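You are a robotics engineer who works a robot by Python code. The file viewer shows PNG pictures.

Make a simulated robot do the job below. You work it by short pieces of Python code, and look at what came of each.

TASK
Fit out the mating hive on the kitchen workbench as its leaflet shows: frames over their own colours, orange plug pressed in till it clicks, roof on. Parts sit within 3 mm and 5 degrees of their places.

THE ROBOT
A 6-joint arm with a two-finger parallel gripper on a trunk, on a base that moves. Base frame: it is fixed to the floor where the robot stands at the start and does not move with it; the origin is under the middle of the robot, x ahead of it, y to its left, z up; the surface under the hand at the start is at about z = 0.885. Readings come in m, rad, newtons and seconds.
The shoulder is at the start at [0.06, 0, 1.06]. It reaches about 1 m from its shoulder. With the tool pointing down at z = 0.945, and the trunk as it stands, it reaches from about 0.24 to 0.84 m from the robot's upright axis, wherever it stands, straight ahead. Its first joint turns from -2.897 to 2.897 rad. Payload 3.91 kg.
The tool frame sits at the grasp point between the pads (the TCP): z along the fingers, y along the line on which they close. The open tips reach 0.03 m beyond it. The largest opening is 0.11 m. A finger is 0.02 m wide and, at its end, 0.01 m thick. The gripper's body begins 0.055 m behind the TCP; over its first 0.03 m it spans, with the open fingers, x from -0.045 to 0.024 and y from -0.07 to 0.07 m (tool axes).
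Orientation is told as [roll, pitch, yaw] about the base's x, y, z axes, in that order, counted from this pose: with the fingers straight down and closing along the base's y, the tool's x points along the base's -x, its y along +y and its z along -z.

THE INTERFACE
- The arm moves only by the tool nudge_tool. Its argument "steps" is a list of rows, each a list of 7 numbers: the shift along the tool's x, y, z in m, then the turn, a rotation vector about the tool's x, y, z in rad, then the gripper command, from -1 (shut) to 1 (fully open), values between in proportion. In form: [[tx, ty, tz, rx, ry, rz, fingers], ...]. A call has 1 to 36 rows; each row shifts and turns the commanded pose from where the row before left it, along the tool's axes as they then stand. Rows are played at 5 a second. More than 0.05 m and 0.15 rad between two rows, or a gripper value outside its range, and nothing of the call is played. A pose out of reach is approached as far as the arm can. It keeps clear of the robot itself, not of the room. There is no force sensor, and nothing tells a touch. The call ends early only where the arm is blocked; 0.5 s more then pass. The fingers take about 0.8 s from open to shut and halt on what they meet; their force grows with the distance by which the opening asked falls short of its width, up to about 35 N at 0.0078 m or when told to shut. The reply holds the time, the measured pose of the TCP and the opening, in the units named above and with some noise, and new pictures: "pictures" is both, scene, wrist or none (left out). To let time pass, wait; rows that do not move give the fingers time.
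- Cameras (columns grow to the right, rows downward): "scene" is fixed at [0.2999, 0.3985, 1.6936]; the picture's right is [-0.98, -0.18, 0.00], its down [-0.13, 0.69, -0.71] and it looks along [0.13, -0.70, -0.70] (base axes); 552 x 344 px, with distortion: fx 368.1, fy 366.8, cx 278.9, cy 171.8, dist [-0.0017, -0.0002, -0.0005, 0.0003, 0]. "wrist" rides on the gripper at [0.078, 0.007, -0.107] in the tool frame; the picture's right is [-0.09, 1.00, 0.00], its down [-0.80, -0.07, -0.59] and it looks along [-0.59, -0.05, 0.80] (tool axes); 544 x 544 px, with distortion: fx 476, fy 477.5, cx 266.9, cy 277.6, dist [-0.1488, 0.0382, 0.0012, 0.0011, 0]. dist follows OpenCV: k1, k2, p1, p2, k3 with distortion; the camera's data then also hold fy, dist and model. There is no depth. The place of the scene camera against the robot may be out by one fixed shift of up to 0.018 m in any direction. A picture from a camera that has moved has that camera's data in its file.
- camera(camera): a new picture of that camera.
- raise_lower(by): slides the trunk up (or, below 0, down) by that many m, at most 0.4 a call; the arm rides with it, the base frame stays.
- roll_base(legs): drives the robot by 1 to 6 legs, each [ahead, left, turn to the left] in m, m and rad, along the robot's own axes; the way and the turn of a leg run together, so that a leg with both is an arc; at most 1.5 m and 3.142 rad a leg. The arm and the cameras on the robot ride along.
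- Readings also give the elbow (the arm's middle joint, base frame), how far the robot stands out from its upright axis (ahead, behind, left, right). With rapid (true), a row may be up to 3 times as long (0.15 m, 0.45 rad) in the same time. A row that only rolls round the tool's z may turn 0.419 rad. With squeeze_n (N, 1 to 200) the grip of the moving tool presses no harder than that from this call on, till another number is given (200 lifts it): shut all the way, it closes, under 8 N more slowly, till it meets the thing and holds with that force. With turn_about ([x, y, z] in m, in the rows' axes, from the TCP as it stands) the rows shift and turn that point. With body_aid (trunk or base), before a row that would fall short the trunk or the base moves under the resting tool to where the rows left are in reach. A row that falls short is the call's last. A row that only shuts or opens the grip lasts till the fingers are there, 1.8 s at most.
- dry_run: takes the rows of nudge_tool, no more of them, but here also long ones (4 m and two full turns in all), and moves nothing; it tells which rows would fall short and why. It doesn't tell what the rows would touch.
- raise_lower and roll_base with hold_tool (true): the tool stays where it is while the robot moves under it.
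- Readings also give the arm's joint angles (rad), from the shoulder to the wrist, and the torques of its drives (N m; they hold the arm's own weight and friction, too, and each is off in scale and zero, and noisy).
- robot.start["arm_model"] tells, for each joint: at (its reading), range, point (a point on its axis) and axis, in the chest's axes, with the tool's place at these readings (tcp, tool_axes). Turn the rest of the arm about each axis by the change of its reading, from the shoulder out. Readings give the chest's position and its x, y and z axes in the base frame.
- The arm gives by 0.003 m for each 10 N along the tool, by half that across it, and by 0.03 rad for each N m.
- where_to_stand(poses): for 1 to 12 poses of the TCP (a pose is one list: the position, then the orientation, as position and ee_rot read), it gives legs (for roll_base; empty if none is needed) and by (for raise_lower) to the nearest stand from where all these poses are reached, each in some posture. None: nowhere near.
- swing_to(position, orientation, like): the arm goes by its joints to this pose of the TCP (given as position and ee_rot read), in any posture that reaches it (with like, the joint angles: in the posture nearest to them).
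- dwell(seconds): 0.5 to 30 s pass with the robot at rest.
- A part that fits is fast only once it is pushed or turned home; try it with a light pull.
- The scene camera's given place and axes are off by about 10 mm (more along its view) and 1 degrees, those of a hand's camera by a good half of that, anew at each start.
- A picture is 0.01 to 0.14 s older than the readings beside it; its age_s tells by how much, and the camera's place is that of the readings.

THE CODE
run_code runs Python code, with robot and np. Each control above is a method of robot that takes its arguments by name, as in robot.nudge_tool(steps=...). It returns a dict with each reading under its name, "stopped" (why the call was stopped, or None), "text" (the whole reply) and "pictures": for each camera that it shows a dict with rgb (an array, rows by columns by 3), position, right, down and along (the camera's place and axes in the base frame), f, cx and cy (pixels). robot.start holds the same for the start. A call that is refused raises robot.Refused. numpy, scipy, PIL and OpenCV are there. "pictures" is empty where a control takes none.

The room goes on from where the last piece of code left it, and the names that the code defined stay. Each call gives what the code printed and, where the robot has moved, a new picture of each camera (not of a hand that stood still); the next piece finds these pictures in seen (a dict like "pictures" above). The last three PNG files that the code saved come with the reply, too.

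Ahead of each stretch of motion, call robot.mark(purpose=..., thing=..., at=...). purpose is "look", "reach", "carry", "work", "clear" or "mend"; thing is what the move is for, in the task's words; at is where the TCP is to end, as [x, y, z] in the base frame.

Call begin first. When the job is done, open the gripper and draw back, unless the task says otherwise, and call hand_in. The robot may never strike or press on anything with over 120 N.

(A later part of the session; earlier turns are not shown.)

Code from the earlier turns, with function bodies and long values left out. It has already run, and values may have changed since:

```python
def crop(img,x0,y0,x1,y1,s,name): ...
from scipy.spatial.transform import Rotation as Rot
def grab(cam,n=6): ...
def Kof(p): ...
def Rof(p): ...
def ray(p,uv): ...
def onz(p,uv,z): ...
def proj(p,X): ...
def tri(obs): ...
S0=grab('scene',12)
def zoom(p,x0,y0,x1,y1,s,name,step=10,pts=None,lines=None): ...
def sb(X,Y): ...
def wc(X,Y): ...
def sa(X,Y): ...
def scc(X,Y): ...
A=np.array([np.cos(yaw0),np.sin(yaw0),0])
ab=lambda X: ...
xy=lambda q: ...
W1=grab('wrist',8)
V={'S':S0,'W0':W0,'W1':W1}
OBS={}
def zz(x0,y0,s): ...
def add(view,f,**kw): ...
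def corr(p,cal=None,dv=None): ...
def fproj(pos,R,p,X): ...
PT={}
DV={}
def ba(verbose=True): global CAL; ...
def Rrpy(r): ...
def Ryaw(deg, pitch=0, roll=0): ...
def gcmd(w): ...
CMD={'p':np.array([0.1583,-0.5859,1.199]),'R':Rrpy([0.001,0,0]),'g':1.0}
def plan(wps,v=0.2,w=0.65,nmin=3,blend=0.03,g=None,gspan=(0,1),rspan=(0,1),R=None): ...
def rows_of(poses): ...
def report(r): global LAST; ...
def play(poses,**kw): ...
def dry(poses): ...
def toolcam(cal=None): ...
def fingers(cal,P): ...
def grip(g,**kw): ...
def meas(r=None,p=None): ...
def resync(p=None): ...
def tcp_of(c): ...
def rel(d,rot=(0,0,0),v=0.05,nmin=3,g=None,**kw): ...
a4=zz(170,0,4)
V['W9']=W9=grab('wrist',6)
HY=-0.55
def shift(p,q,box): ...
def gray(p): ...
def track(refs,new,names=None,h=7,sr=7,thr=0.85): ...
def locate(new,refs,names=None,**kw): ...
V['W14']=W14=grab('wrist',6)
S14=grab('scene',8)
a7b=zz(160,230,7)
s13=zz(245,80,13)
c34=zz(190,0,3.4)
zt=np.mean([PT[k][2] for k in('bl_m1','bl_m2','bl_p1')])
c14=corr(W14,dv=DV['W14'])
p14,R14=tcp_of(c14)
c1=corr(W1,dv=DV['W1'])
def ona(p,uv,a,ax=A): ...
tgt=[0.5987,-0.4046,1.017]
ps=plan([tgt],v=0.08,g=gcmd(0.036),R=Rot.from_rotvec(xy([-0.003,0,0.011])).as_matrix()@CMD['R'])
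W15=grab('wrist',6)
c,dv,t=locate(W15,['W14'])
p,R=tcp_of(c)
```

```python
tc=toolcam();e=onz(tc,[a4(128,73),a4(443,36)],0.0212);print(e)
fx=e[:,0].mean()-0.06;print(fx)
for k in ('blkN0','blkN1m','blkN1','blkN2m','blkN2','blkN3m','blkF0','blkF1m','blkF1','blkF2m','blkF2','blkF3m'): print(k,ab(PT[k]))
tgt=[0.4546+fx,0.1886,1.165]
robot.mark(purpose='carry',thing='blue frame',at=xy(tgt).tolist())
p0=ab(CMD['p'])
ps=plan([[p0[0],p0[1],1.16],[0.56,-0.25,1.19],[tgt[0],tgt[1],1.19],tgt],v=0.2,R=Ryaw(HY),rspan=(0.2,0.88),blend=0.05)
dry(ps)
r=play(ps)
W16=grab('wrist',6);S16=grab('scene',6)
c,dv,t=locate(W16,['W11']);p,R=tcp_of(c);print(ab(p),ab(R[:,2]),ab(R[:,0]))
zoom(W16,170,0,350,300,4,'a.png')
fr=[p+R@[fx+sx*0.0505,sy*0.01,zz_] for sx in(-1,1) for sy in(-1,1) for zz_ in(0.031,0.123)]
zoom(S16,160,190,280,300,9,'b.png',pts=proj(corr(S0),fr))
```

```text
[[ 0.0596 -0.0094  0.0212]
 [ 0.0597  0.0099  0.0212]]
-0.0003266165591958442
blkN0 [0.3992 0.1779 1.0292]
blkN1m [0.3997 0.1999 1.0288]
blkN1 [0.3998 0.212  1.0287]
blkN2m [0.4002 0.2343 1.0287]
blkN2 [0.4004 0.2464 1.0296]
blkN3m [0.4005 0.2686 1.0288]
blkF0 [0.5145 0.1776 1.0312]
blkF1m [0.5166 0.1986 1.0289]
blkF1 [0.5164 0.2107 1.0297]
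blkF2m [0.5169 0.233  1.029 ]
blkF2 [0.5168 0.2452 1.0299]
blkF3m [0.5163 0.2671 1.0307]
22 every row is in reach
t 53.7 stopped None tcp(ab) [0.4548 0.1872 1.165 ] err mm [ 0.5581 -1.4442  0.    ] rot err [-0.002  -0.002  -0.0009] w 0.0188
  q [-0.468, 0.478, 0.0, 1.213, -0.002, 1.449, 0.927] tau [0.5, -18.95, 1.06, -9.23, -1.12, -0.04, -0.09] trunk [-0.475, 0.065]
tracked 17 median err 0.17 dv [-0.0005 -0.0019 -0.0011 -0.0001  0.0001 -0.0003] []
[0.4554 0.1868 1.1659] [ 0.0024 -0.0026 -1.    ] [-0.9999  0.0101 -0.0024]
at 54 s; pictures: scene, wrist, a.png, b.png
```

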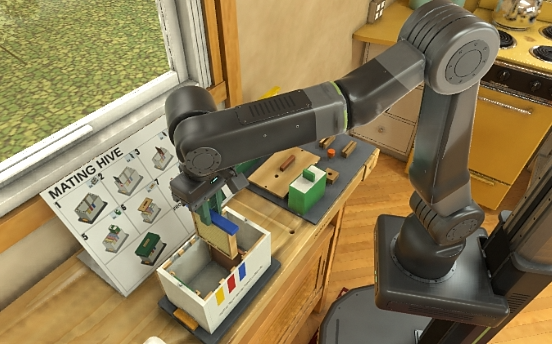

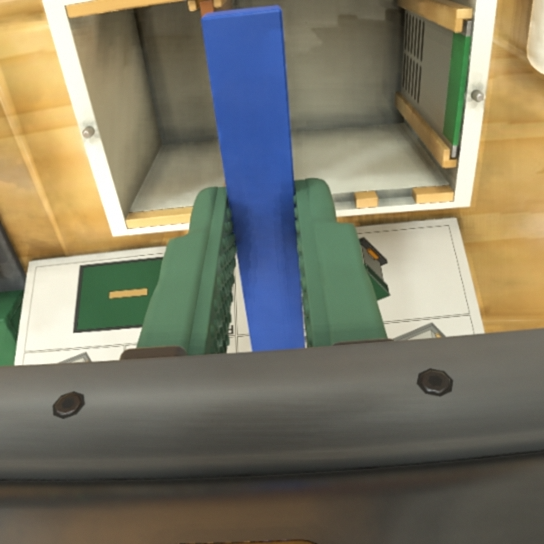

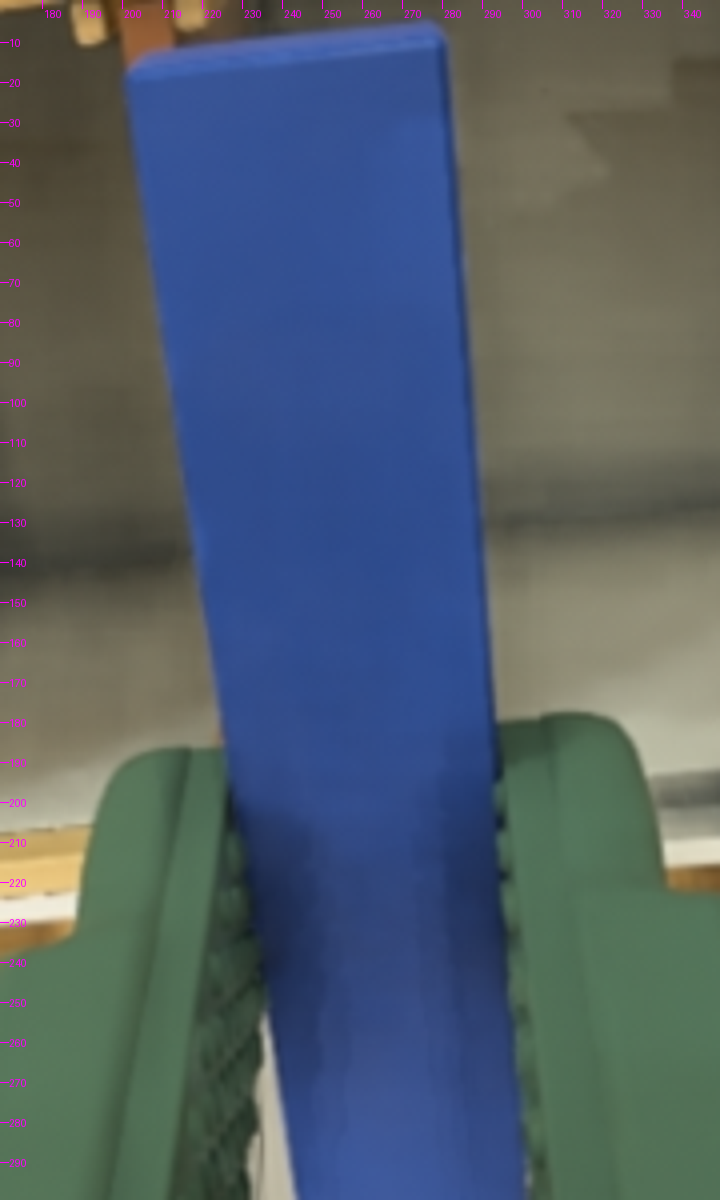

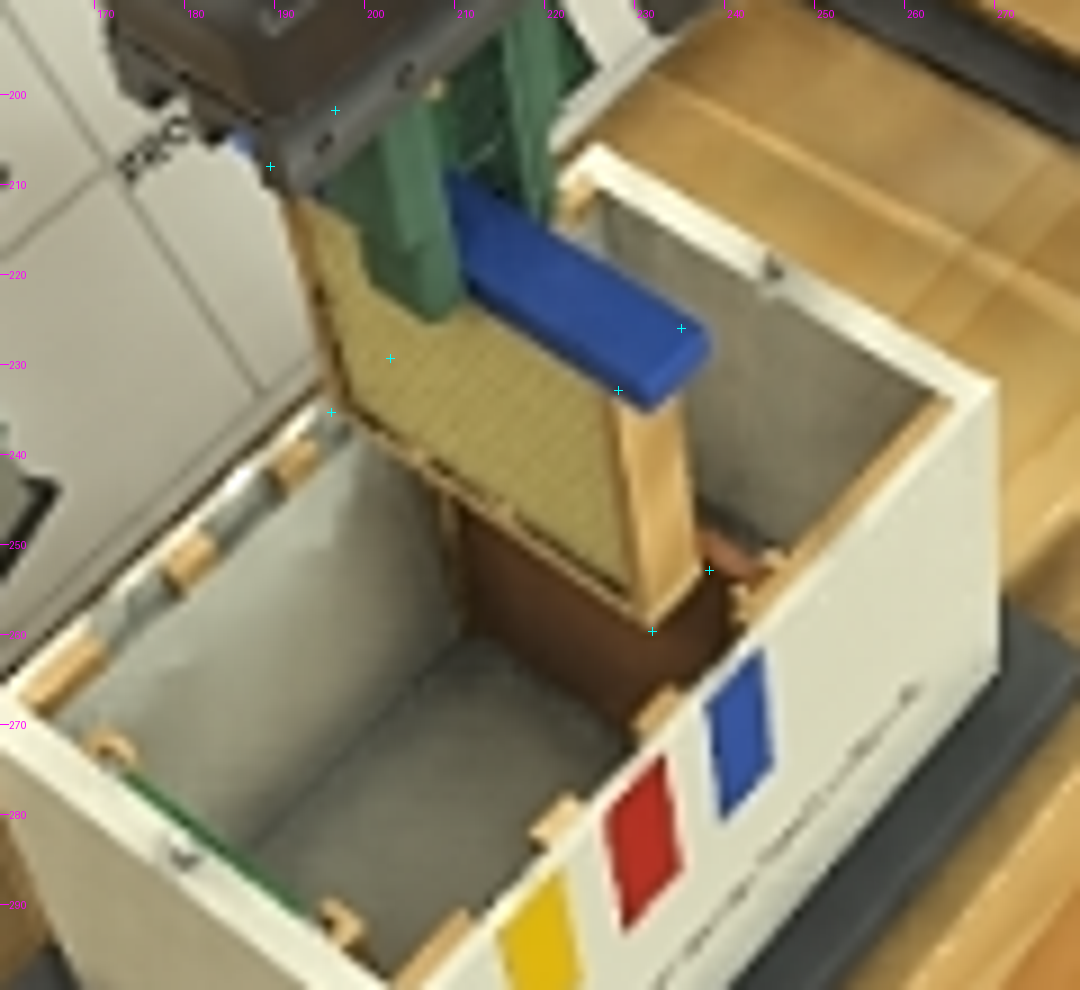

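```python
V['W16']=W16;DV['W16']=dv
for k,v in t.items(): OBS[k]['W16']=v[1]
ps=rel([-0.0008,0.001,-0.099],v=0.1,rot=(0.001,0.001,0))
robot.mark(purpose='carry',thing='blue frame',at=ps[-1][0].tolist())
r=play(ps)
W17=grab('wrist',6)
c17,dv,t=locate(W17,['W11','W8','W4']);p,R=tcp_of(c17);print(ab(p),ab(R[:,2]),ab(R[:,0]),list(t))
zoom(W17,140,0,380,130,5,'a.png')
```

```text
t 55.7 stopped None tcp(ab) [0.4542 0.1895 1.0641] err mm [ 0.6777 -0.1081 -1.9   ] rot err [-0.003  -0.003  -0.0009] w 0.0188
  q [-0.471, 0.567, 0.0, 1.377, -0.002, 1.196, 0.93] tau [0.14, -19.95, 1.12, -8.37, -1.15, -0.06, -0.04] trunk [-0.475, 0.065]
tracked 8 median err 0.53 dv [ 0.0075 -0.0004  0.0005 -0.0003 -0.0005 -0.0017] [('blkF2m', [-3.6, 0.1]), ('floorFM', [0.1, -1.3])]
[0.4554 0.1884 1.0638] [-0.001   0.0058 -1.    ] [-0.9999  0.0108  0.0011] ['blkF2', 'blkF2m', 'rF', 'blkF3m', 'iFP', 'floorFM', 'blkN1', 'gN1']
at 56 s; pictures: scene, wrist, a.png
```

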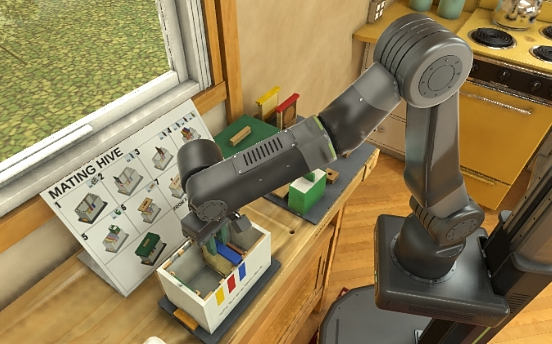

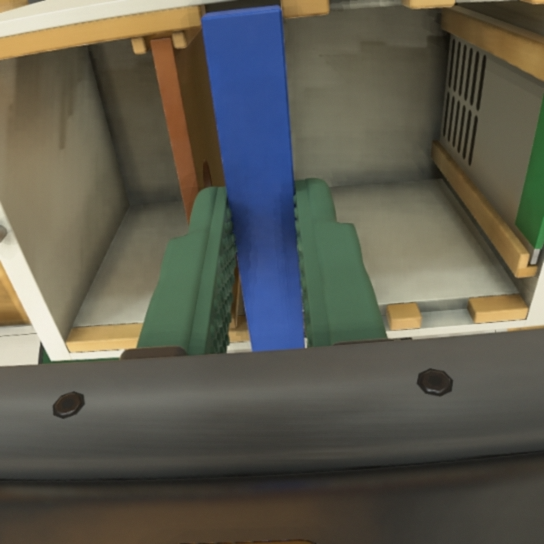

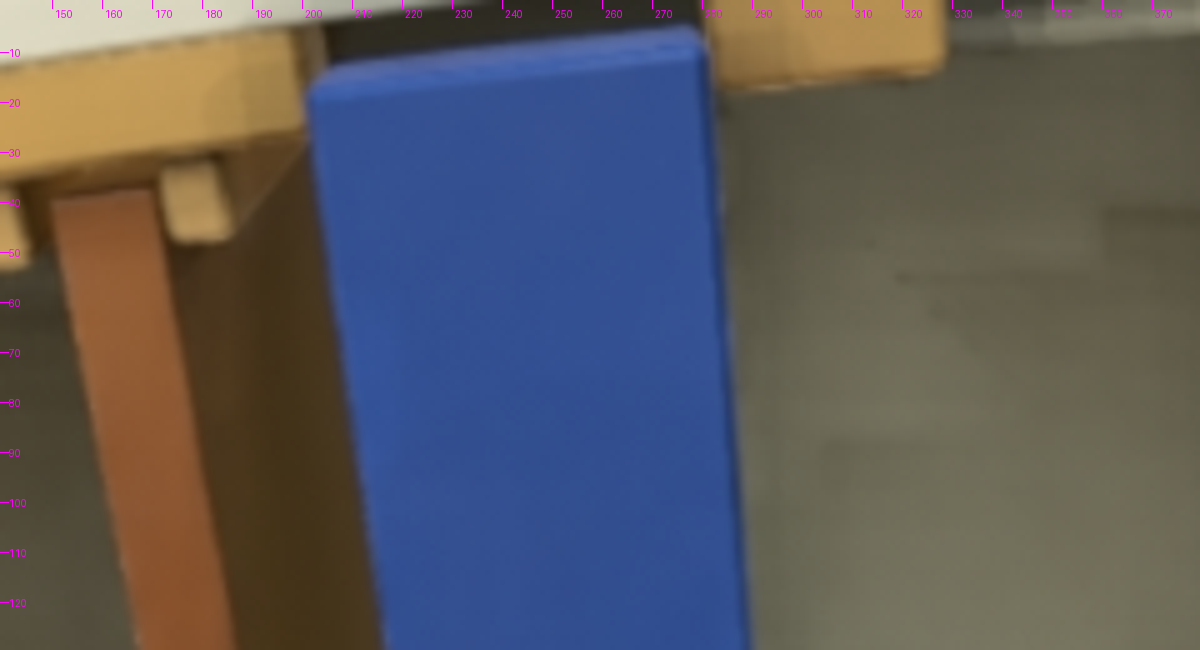

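```python
z5=zz(140,0,5);tc=toolcam()
for zt_ in (0.034,0.0355):
    print(zt_,'left blk',onz(tc,[z5(293,35),z5(302,120)],zt_),'right blk',onz(tc,[z5(705,3),z5(722,92),z5(945,70)],zt_),'rim',onz(tc,[z5(10,68),z5(325,22),z5(440,4)],zt_-0.001))
print('bar',onz(tc,[z5(305,97),z5(703,48)],0.0212))
print('divider',onz(tc,[z5(52,202),z5(157,190),z5(143,640),z5(237,640)],0.0365))
z1=lambda x,y:(x,y)
zoom(W17,370,280,544,350,6,'a.png')
```

```text
0.034 left blk [[ 0.0612 -0.0115  0.034 ]
 [ 0.0569 -0.0117  0.034 ]] right blk [[0.0605 0.0104 0.034 ]
 [0.0559 0.0109 0.034 ]
 [0.056  0.0228 0.034 ]] rim [[ 0.0616 -0.0267  0.033 ]
 [ 0.0617 -0.0096  0.033 ]
 [ 0.0619 -0.0035  0.033 ]]
0.0355 left blk [[ 0.0611 -0.0117  0.0355]
 [ 0.0567 -0.0119  0.0355]] right blk [[0.0603 0.0104 0.0355]
 [0.0557 0.0109 0.0355]
 [0.0558 0.023  0.0355]] rim [[ 0.0615 -0.0271  0.0345]
 [ 0.0616 -0.0098  0.0345]
 [ 0.0618 -0.0036  0.0345]]
bar [[ 0.0594 -0.0097  0.0212]
 [ 0.0596  0.0098  0.0212]]
divider [[ 0.0541 -0.0267  0.0365]
 [ 0.0539 -0.0207  0.0365]
 [ 0.0283 -0.0266  0.0365]
 [ 0.0276 -0.0209  0.0365]]
at 56 s; pictures: a.png
```

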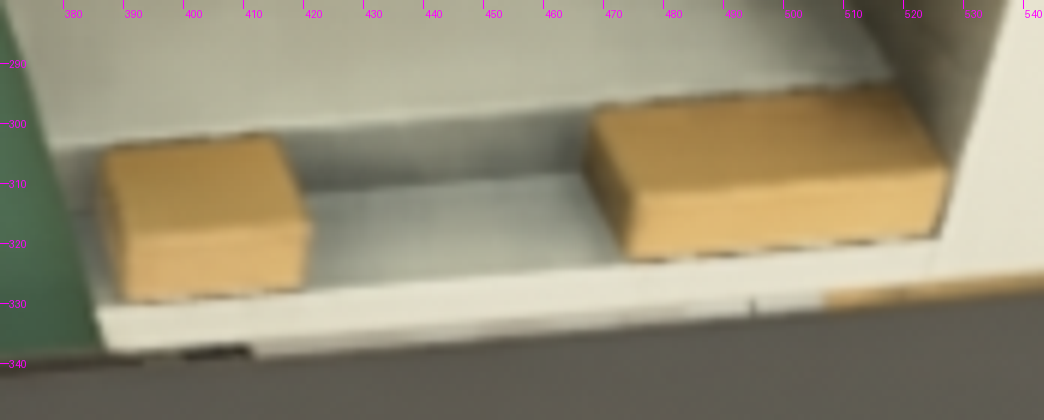

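```python
ps=rel([-0.0002,-0.0003,-0.016],v=0.035)
robot.mark(purpose='carry',thing='blue frame',at=ps[-1][0].tolist())
r=play(ps)
W18=grab('wrist',6)
zoom(W18,140,0,380,130,5,'a.png')
```

```text
t 56.7 stopped None tcp(ab) [0.4533 0.1883 1.054 ] err mm [ 0.0099 -1.0027  4.    ] rot err [ 0.002  -0.003  -0.0009] w 0.0188
  q [-0.471, 0.581, 0.0, 1.395, 0.0, 1.162, 0.93] tau [0.25, -14.3, 1.18, -5.45, -0.38, -0.25, -0.11] trunk [-0.475, 0.065]
at 57 s; pictures: scene, wrist, a.png
```

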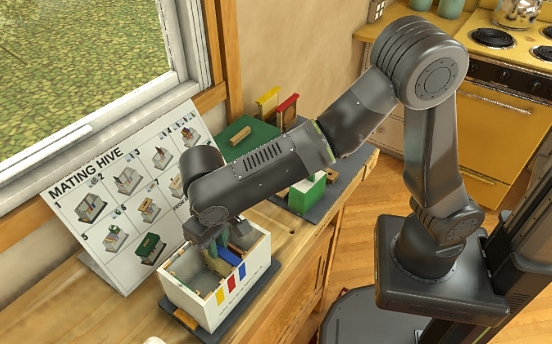

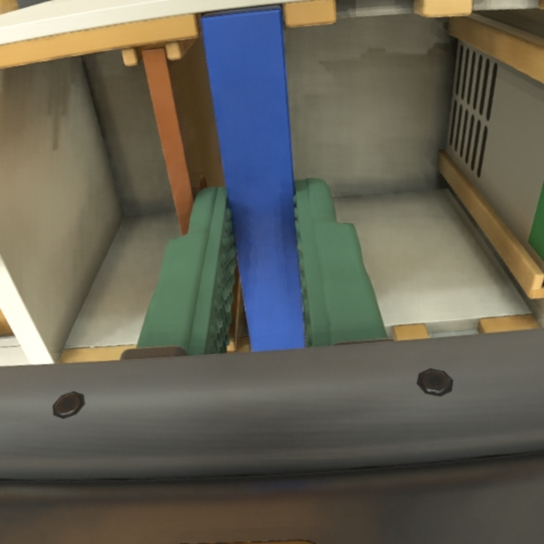

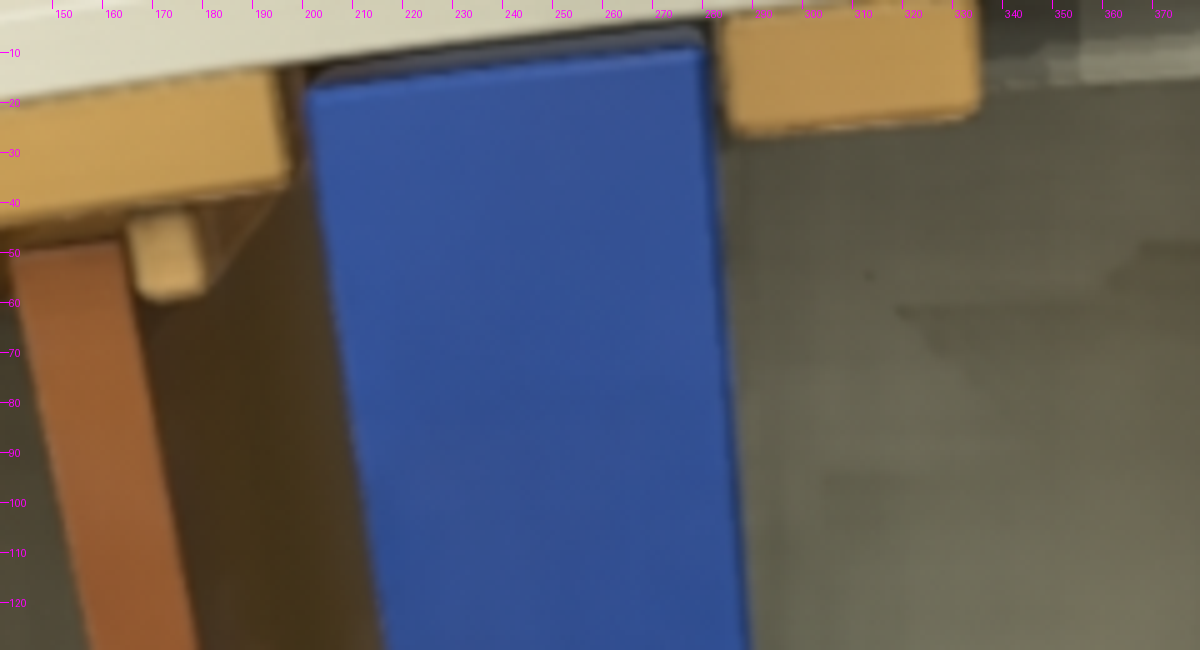

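```python
z6=zz(370,280,6)
c17n=corr(W17);c18=corr(W18)
print('notch depth',ab(ona(c17n,[z6(634,195),z6(590,108),z6(947,166),z6(897,84),z6(122,240),z6(100,155)],0.5108)))
print(ab(onz(c17n,[z6(634,195),z6(947,166),z6(122,240)],1.030)))
# distance between near block edges in both views gives the rim's depth in the tool frame
for zt_ in (0.021,0.023,0.025):
    q=onz(tc,[z5(275,68),z5(291,185),z5(733,137),z5(980,112)],zt_);print(zt_,q[:,1],q[3,1]-q[1,1],q[:,0])
q=onz(tc,[z5(293,35),z5(303,125),z5(722,92),z5(945,70)],0.0345);print(q[:,1],q[3,1]-q[1,1],q[:,0])
print(tri([(c17n,z5(945,70)),(c18,z5(980,112))]))
print(ab(tcp_of(c17n)[0]),ab(tcp_of(c18)[0]))
print('divider',onz(tc,[z5(12,255),z5(117,242),z5(92,645),z5(198,645)],0.026))
S18=grab('scene',8)
zoom(S18,195,220,265,280,14,'a.png',5);zoom(W18,150,160,260,360,5,'b.png')
```

```text
notch depth [[0.5108 0.2658 1.0324]
 [0.5108 0.2659 1.0233]
 [0.5108 0.2873 1.0325]
 [0.5108 0.2875 1.0238]
 [0.5108 0.2316 1.0321]
 [0.5108 0.2319 1.0235]]
[[0.513  0.267  1.03  ]
 [0.5131 0.289  1.03  ]
 [0.5127 0.2322 1.03  ]]
0.021 [-0.0109 -0.011   0.0109  0.023 ] 0.0340027331895454 [0.0609 0.0554 0.0553 0.0555]
0.023 [-0.0112 -0.0113  0.011   0.0233] 0.034542851720490625 [0.0607 0.0551 0.0551 0.0552]
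0.025 [-0.0114 -0.0116  0.011   0.0235] 0.035082970251435835 [0.0606 0.0549 0.0548 0.0549]
[-0.0116 -0.0118  0.0109  0.0229] 0.034684109651246596 [0.0612 0.0566 0.0558 0.0559]
(array([0.4489, 0.0169, 1.0517]), [array([ 1.6, -2.1]), array([-1.8,  2.3])])
[0.4558 0.1883 1.0658] [0.4545 0.189  1.0545]
divider [[ 0.0531 -0.0269  0.026 ]
 [ 0.053  -0.0212  0.026 ]
 [ 0.0316 -0.0271  0.026 ]
 [ 0.0309 -0.0211  0.026 ]]
at 57 s; pictures: a.png, b.png
```

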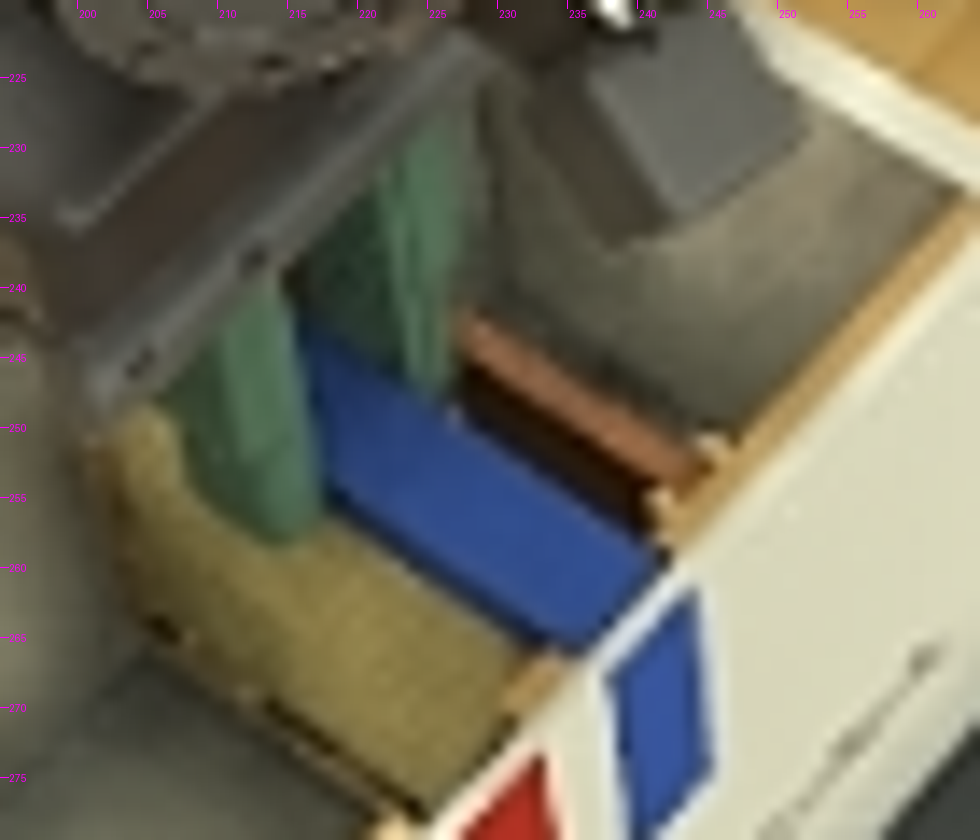

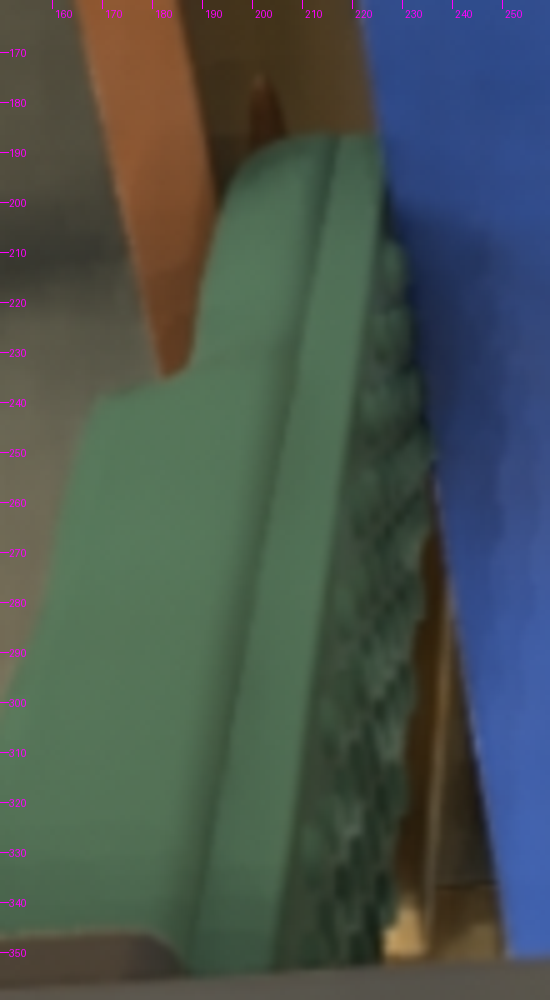

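```python
def release(w,up=0.003,thing=''):
    robot.mark(purpose='clear',thing=thing,at=(CMD['p']+[0,0,up]).tolist())
    ps=[(CMD['p']+[0,0,up],CMD['R'].copy(),CMD['g']),(CMD['p']+[0,0,up],CMD['R'].copy(),gcmd(w))] if up else [(CMD['p'].copy(),CMD['R'].copy(),gcmd(w))]
    return play(ps)
release(0.0235,0.003,'blue frame')
tgt=[0.6793,-0.404,1.065]
robot.mark(purpose='reach',thing='red frame',at=xy(tgt).tolist())
p0=ab(CMD['p'])
ps=plan([[p0[0],p0[1],1.125],[0.53,-0.07,1.13],[0.67,-0.35,1.115],tgt],v=0.22,R=Ryaw(-89.0),rspan=(0.12,0.9),blend=0.045,g=gcmd(0.045),gspan=(0.15,0.6))
dry(ps)
r=play(ps)
V['W19']=W19=grab('wrist',6);S19=grab('scene',8)
zoom(W19,190,0,544,300,3.4,'a.png',pts=[proj(corr(W19),PT[k]) for k in('rd_m1','rd_m2')]);zoom(S19,140,190,300,344,7,'b.png')
```

```text
t 57.6 stopped None tcp(ab) [0.4536 0.189  1.0526] err mm [ 0.3337 -0.2919 -0.4   ] rot err [-0.     -0.001  -0.0009] w 0.024
  q [-0.471, 0.583, 0.0, 1.395, 0.0, 1.162, 0.932] tau [0.29, -19.55, 1.08, -8.0, -1.06, -0.02, -0.07] trunk [-0.475, 0.065]
20 every row is in reach
t 62.7 stopped None tcp(ab) [ 0.679  -0.4028  1.0658] err mm [-0.2616  1.2277  0.8   ] rot err [0.0029 0.0041 0.0009] w 0.0449
  q [0.716, 0.815, 0.0, 0.953, 0.0, 1.375, 1.286] tau [-0.15, -24.84, 1.12, -9.19, -1.15, -0.01, -0.02] trunk [-0.475, 0.065]
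at 63 s; pictures: scene, wrist, a.png, b.png
```

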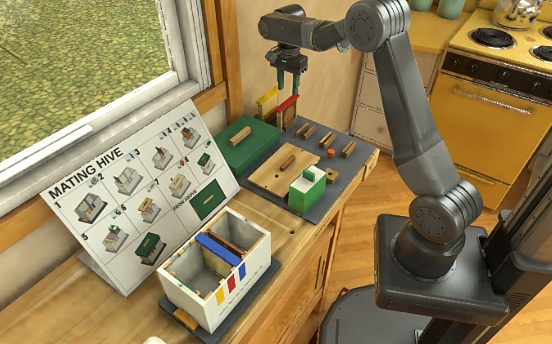

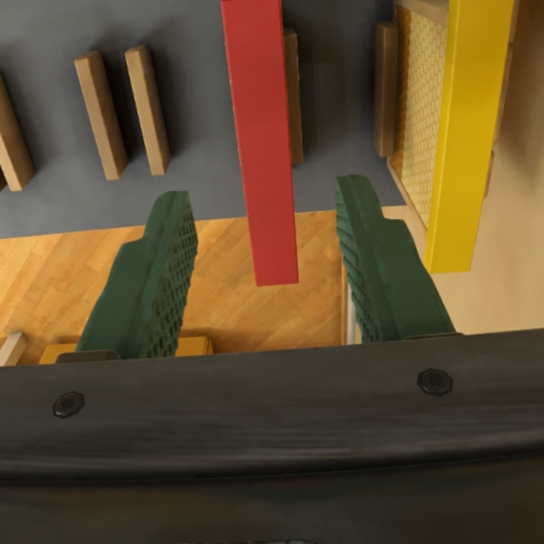

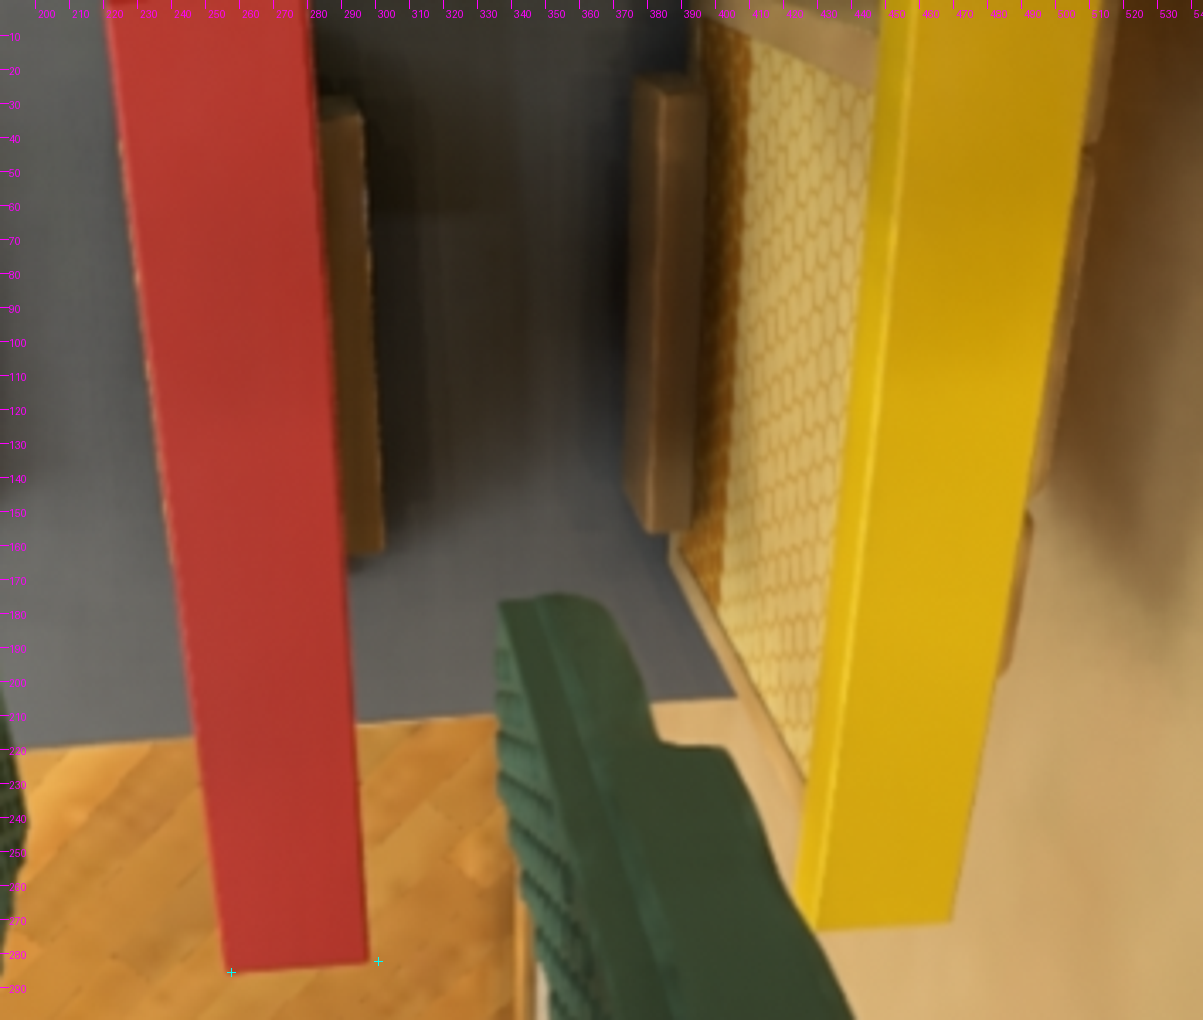

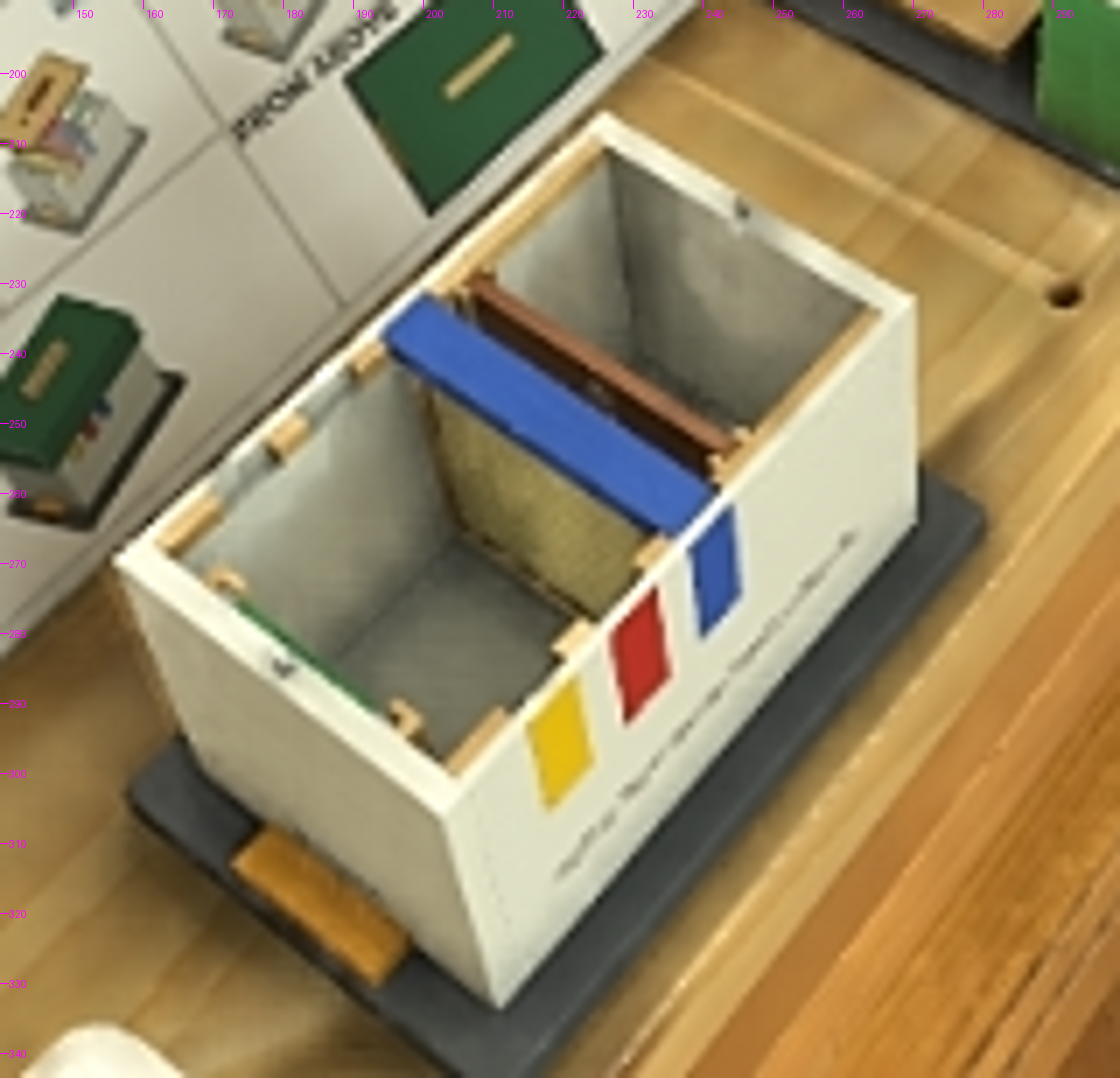

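```python
c19=corr(W19);p19,R19=tcp_of(c19);print(ab(p19),ab(R19[:,2]),ab(R19[:,0]))
red=ab(onz(c19,[c34(227,973),c34(371,962),c34(106,4),c34(311,2)],0.9952));print('red',red)
print('yellow',ab(onz(c19,[c34(818,931),c34(951,920),c34(913,5),c34(1096,5)],0.9952)))
c1=corr(W1,dv=DV['W1'])
print('floor line',ab(onz(c1,[wc(0,222),wc(455,362),wc(0,205),wc(460,345)],0)))
for z in (0.06,0.1,0.14): print('skirt top',z,ab(onz(c1,[wc(0,262),wc(448,394)],z)),ab(onz(corr(W9,dv=DV['W9']),[wc(1010,480),wc(995,690)],z)))
print('bench back',ab(onz(c19,[c34(1087,148),c34(1030,515)],0.885)))
zoom(S0,170,0,300,150,7,'a.png')
```

```text
[ 0.678  -0.4034  1.0652] [-0.0034  0.0022 -1.    ] [-0.0197  0.9998  0.0023]
red [[ 0.6692 -0.4636  0.9952]
 [ 0.6888 -0.4633  0.9952]
 [ 0.6679 -0.3444  0.9952]
 [ 0.6879 -0.3459  0.9952]]
yellow [[ 0.7497 -0.4628  0.9952]
 [ 0.7683 -0.4624  0.9952]
 [ 0.7477 -0.3489  0.9952]
 [ 0.7668 -0.3492  0.9952]]
floor line [[ 0.8792 -1.068   0.    ]
 [ 0.8783 -0.5114  0.    ]
 [ 0.859  -1.0695  0.    ]
 [ 0.8556 -0.5114  0.    ]]
skirt top 0.06 [[ 0.9003 -1.0379  0.06  ]
 [ 0.8936 -0.5075  0.06  ]] [[ 0.877  -0.9361  0.06  ]
 [ 0.8856 -1.2302  0.06  ]]
skirt top 0.1 [[ 0.8819 -1.0201  0.1   ]
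 [ 0.8754 -0.5067  0.1   ]] [[ 0.8643 -0.9144  0.1   ]
 [ 0.8726 -1.1981  0.1   ]]
skirt top 0.14 [[ 0.8635 -1.0023  0.14  ]
 [ 0.8572 -0.506   0.14  ]] [[ 0.8516 -0.8928  0.14  ]
 [ 0.8596 -1.166   0.14  ]]
bench back [[ 0.8208 -0.3837  0.885 ]
 [ 0.8215 -0.4506  0.885 ]]
at 63 s; pictures: a.png
```

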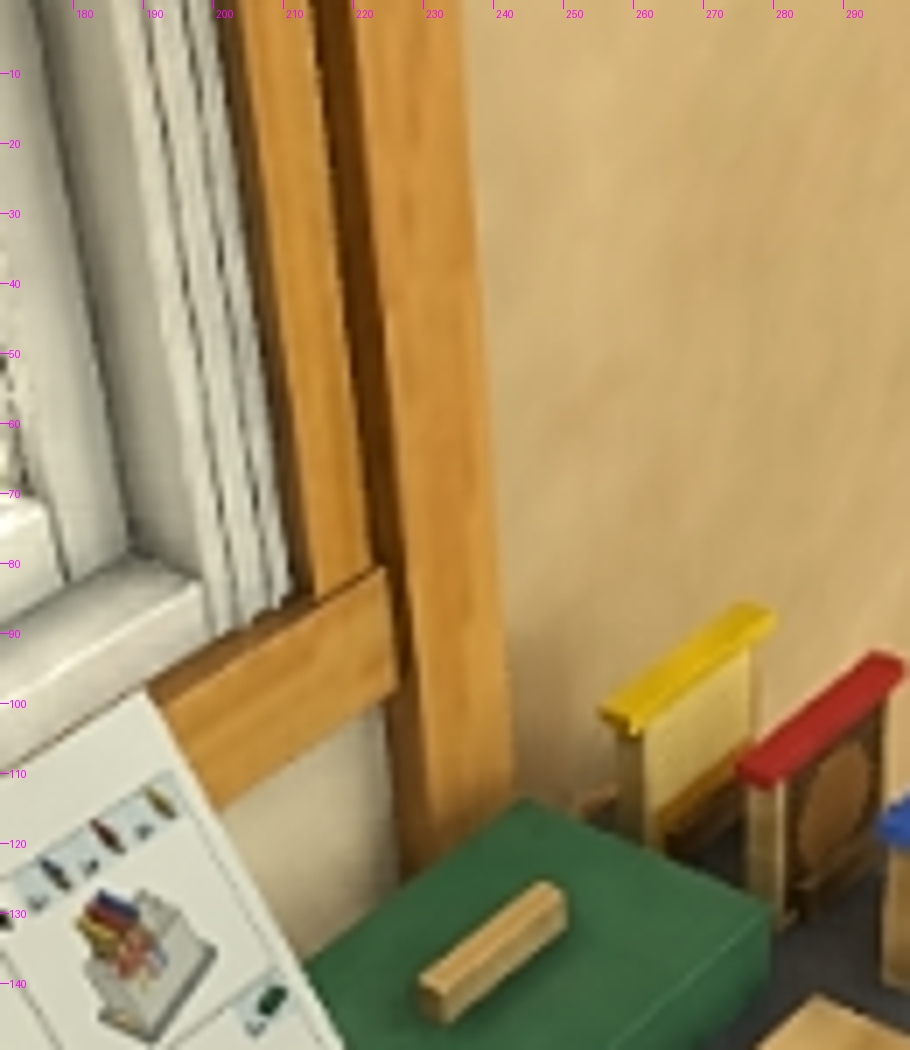

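```python
ps=rel([0.0004,-0.0008,-0.048],v=0.08,g=gcmd(0.036),rot=(-0.002,-0.003,-0.008))
robot.mark(purpose='reach',thing='red frame',at=ps[-1][0].tolist())
ps.append((ps[-1][0],ps[-1][1],-1.0))
r=play(ps)
W20=grab('wrist',6)
def barend(W,col):
    """corners of the held top bar's near end, from its colour"""
    im=W['rgb'].astype(float);R_,G_,B_=im[...,0],im[...,1],im[...,2]
    s={'b':(B_-R_)/(B_+R_+1),'r':(R_-G_)/(R_+G_+1),'y':(G_-B_)/(G_+B_+1)}[col]
    return s
zoom(W20,170,0,350,300,4,'a.png')
```

```text
t 64.9 stopped None tcp(ab) [ 0.6775 -0.4036  1.0172] err mm [-2.2402  1.157   0.2   ] rot err [-0.0019 -0.002  -0.0001] w 0.0192
  q [0.717, 0.857, 0.0, 1.023, -0.002, 1.257, 1.293] tau [0.48, -25.6, 1.01, -8.96, -1.14, 0.02, -0.07] trunk [-0.475, 0.065]
at 65 s; pictures: scene, wrist, a.png
```

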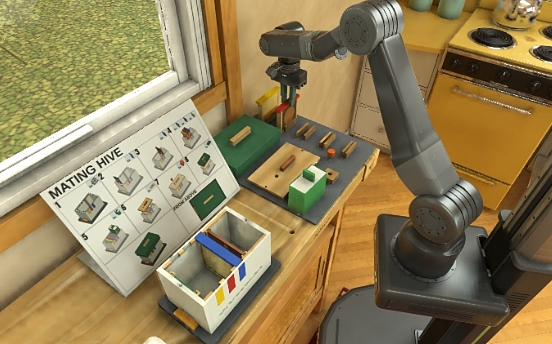

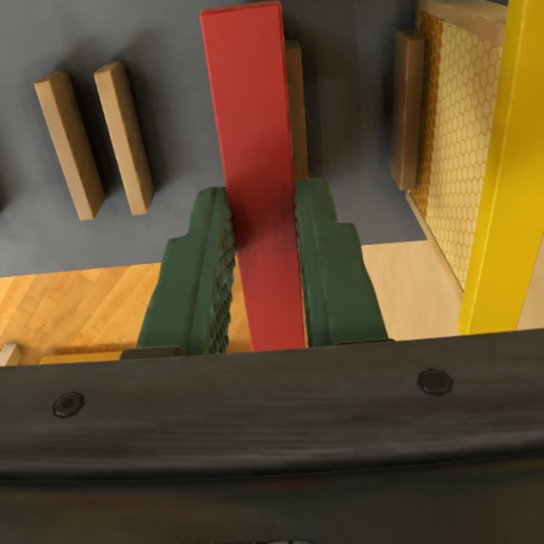

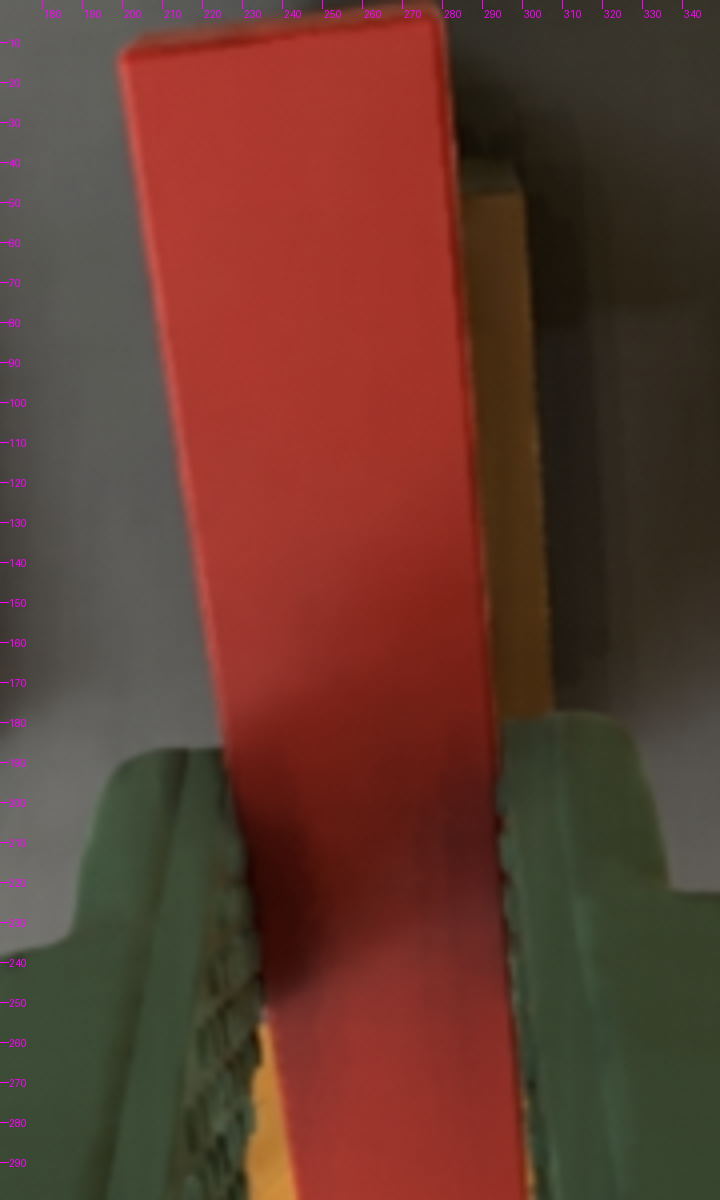

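```python
e=onz(tc,[a4(121,57),a4(440,17)],0.022);fx=e[:,0].mean()-0.06;print(e,fx)
tgt=[0.4539+fx,0.2231,1.165]
robot.mark(purpose='carry',thing='red frame',at=xy([tgt[0],tgt[1],1.067]).tolist())
p0=ab(CMD['p'])
ps=plan([[p0[0],p0[1],1.16],[0.60,-0.25,1.19],[tgt[0],tgt[1],1.19],tgt],v=0.2,R=Ryaw(HY),rspan=(0.22,0.88),blend=0.05)
dry(ps)
r=play(ps)
W21=grab('wrist',4);S21=grab('scene',4)
c,dv,t=locate(W21,['W11']);p,R=tcp_of(c);print(ab(p),ab(R[:,2]),ab(R[:,0]))
def redmask(W): 
    im=W['rgb'][0:170,190:300].astype(int);return (im[...,0]>1.9*im[...,1])&(im[...,0]>70)
m0,m1=redmask(W20),redmask(W21);print('mask change',(m0^m1).sum(),m0.sum())
d=np.array([0.4548+fx,0.2225,0])-ab(p);d[2]=-0.098;print(d)
if (m0^m1).sum()<400 and np.abs(d[:2]).max()<0.004:
    r=play(rel([d[0],d[1]-0.0005,d[2]],v=0.1))
W22=grab('wrist',6)
zoom(W22,140,0,380,130,5,'a.png');zoom(S21,160,190,280,300,9,'b.png')
```

```text
[[ 0.0605 -0.0098  0.022 ]
 [ 0.0607  0.0098  0.022 ]] 0.0006284250205985734
24 every row is in reach
t 70.6 stopped None tcp(ab) [0.457  0.2229 1.1661] err mm [ 2.4984 -0.1514  1.1   ] rot err [-0.004  -0.0009 -0.0059] w 0.0192
  q [-0.506, 0.543, 0.0, 1.119, -0.002, 1.482, 0.97] tau [0.38, -20.76, 1.06, -9.64, -1.24, -0.01, -0.05] trunk [-0.475, 0.065]
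tracked 10 median err 0.35 dv [ 0.0002 -0.0029 -0.0017  0.0011 -0.0008  0.0001] [('rF', [-1.6, -0.0])]
[0.4573 0.2231 1.1663] [-0.0004 -0.0048 -1.    ] [-0.9999  0.0143  0.0003]
mask change 380 12722
[-0.0019 -0.0006 -0.098 ]
t 72.7 stopped None tcp(ab) [0.4549 0.2224 1.0678] err mm [2.2156 0.3219 0.8   ] rot err [-0.004  -0.0009 -0.0059] w 0.0192
  q [-0.508, 0.614, 0.0, 1.293, -0.002, 1.234, 0.974] tau [0.99, -20.66, 1.12, -9.18, -1.17, -0.05, -0.1] trunk [-0.475, 0.065]
at 73 s; pictures: scene, wrist, a.png, b.png
```

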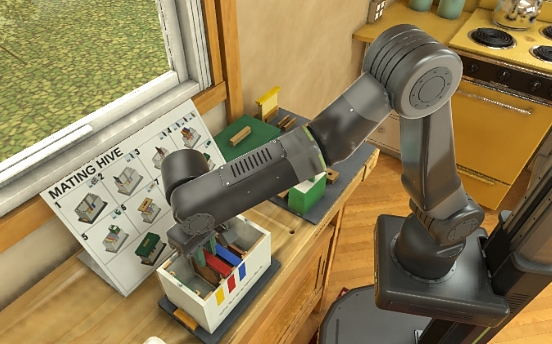

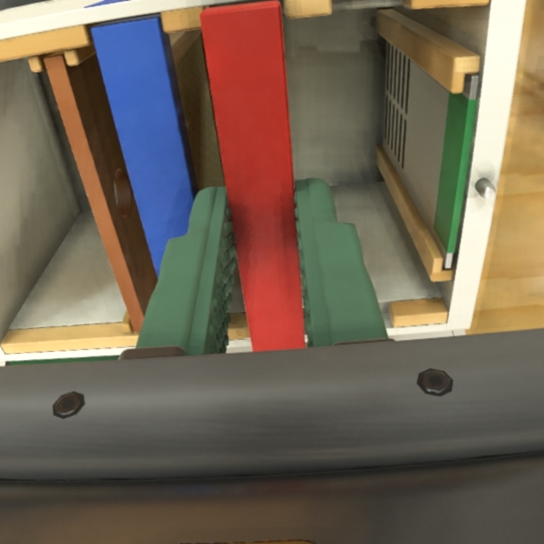

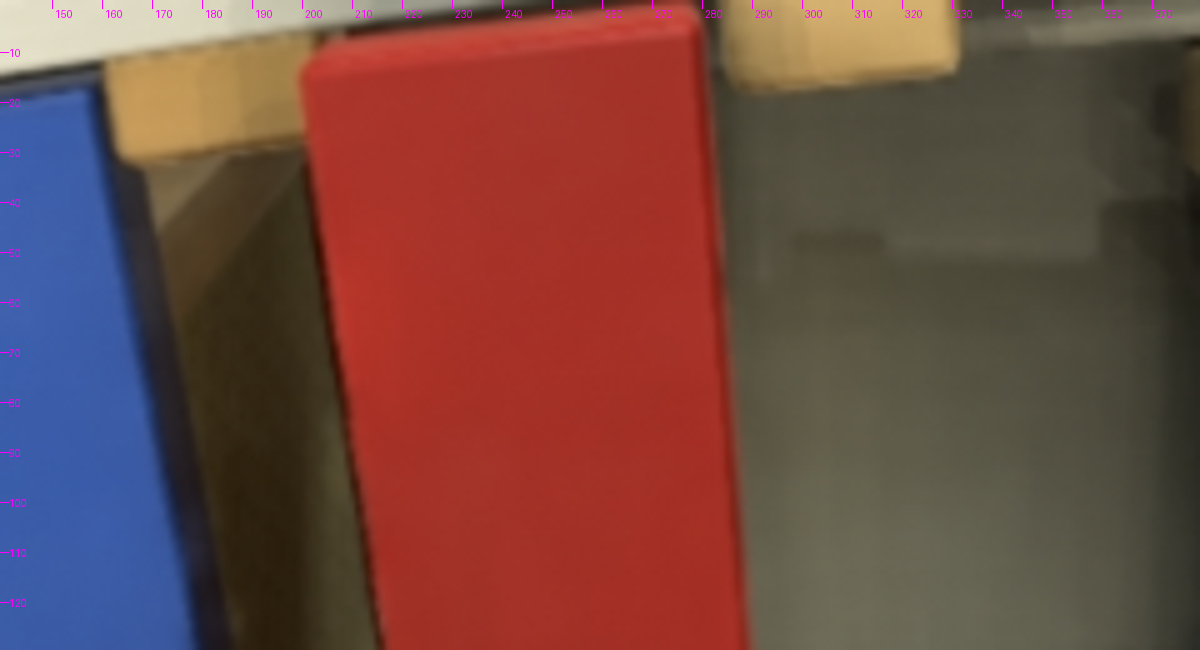

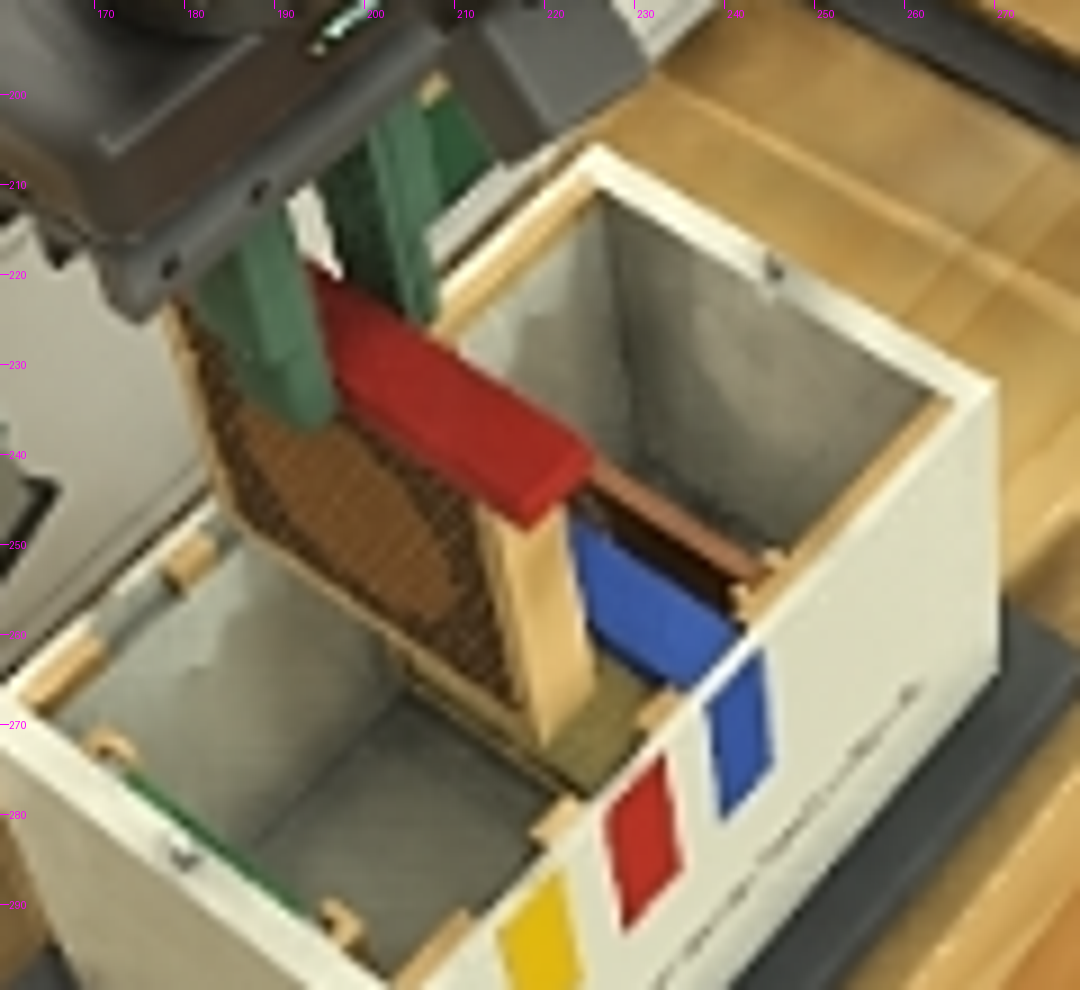

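```python
zt_=0.0375
print('left blk',onz(tc,[z5(105,63),z5(120,162),z5(312,36)],zt_),'right blk',onz(tc,[z5(725,3),z5(735,92),z5(957,72)],zt_),'rim',onz(tc,[z5(10,76),z5(325,32),z5(540,5)],zt_-0.001))
print('bar',onz(tc,[z5(300,77),z5(700,25)],0.022))
zoom(W22,200,280,500,360,4,'a.png')
print(ab(tcp_of(corr(W22))[1][:,0]))
print('far wall',onz(tc,[(6,352),(120,347),(394,326),(446,322)],zt_-0.001))
print('near rim',onz(tc,[(0,40),(85,25)],zt_-0.001))
```

```text
left blk [[ 0.0608 -0.0225  0.0375]
 [ 0.0555 -0.0227  0.0375]
 [ 0.0608 -0.011   0.0375]] right blk [[0.06   0.0115 0.0375]
 [0.0554 0.0117 0.0375]
 [0.0554 0.0239 0.0375]] rim [[ 0.061  -0.0276  0.0365]
 [ 0.061  -0.0101  0.0365]
 [ 0.061   0.0016  0.0365]]
bar [[ 0.0603 -0.0099  0.022 ]
 [ 0.0606  0.0098  0.022 ]]
[-0.9999  0.0161  0.0008]
far wall [[-0.0601 -0.1206  0.0365]
 [-0.0612 -0.0673  0.0365]
 [-0.0607  0.0467  0.0365]
 [-0.061   0.0682  0.0365]]
near rim [[ 0.0608 -0.0703  0.0365]
 [ 0.0606 -0.0441  0.0365]]
at 73 s; pictures: a.png
```

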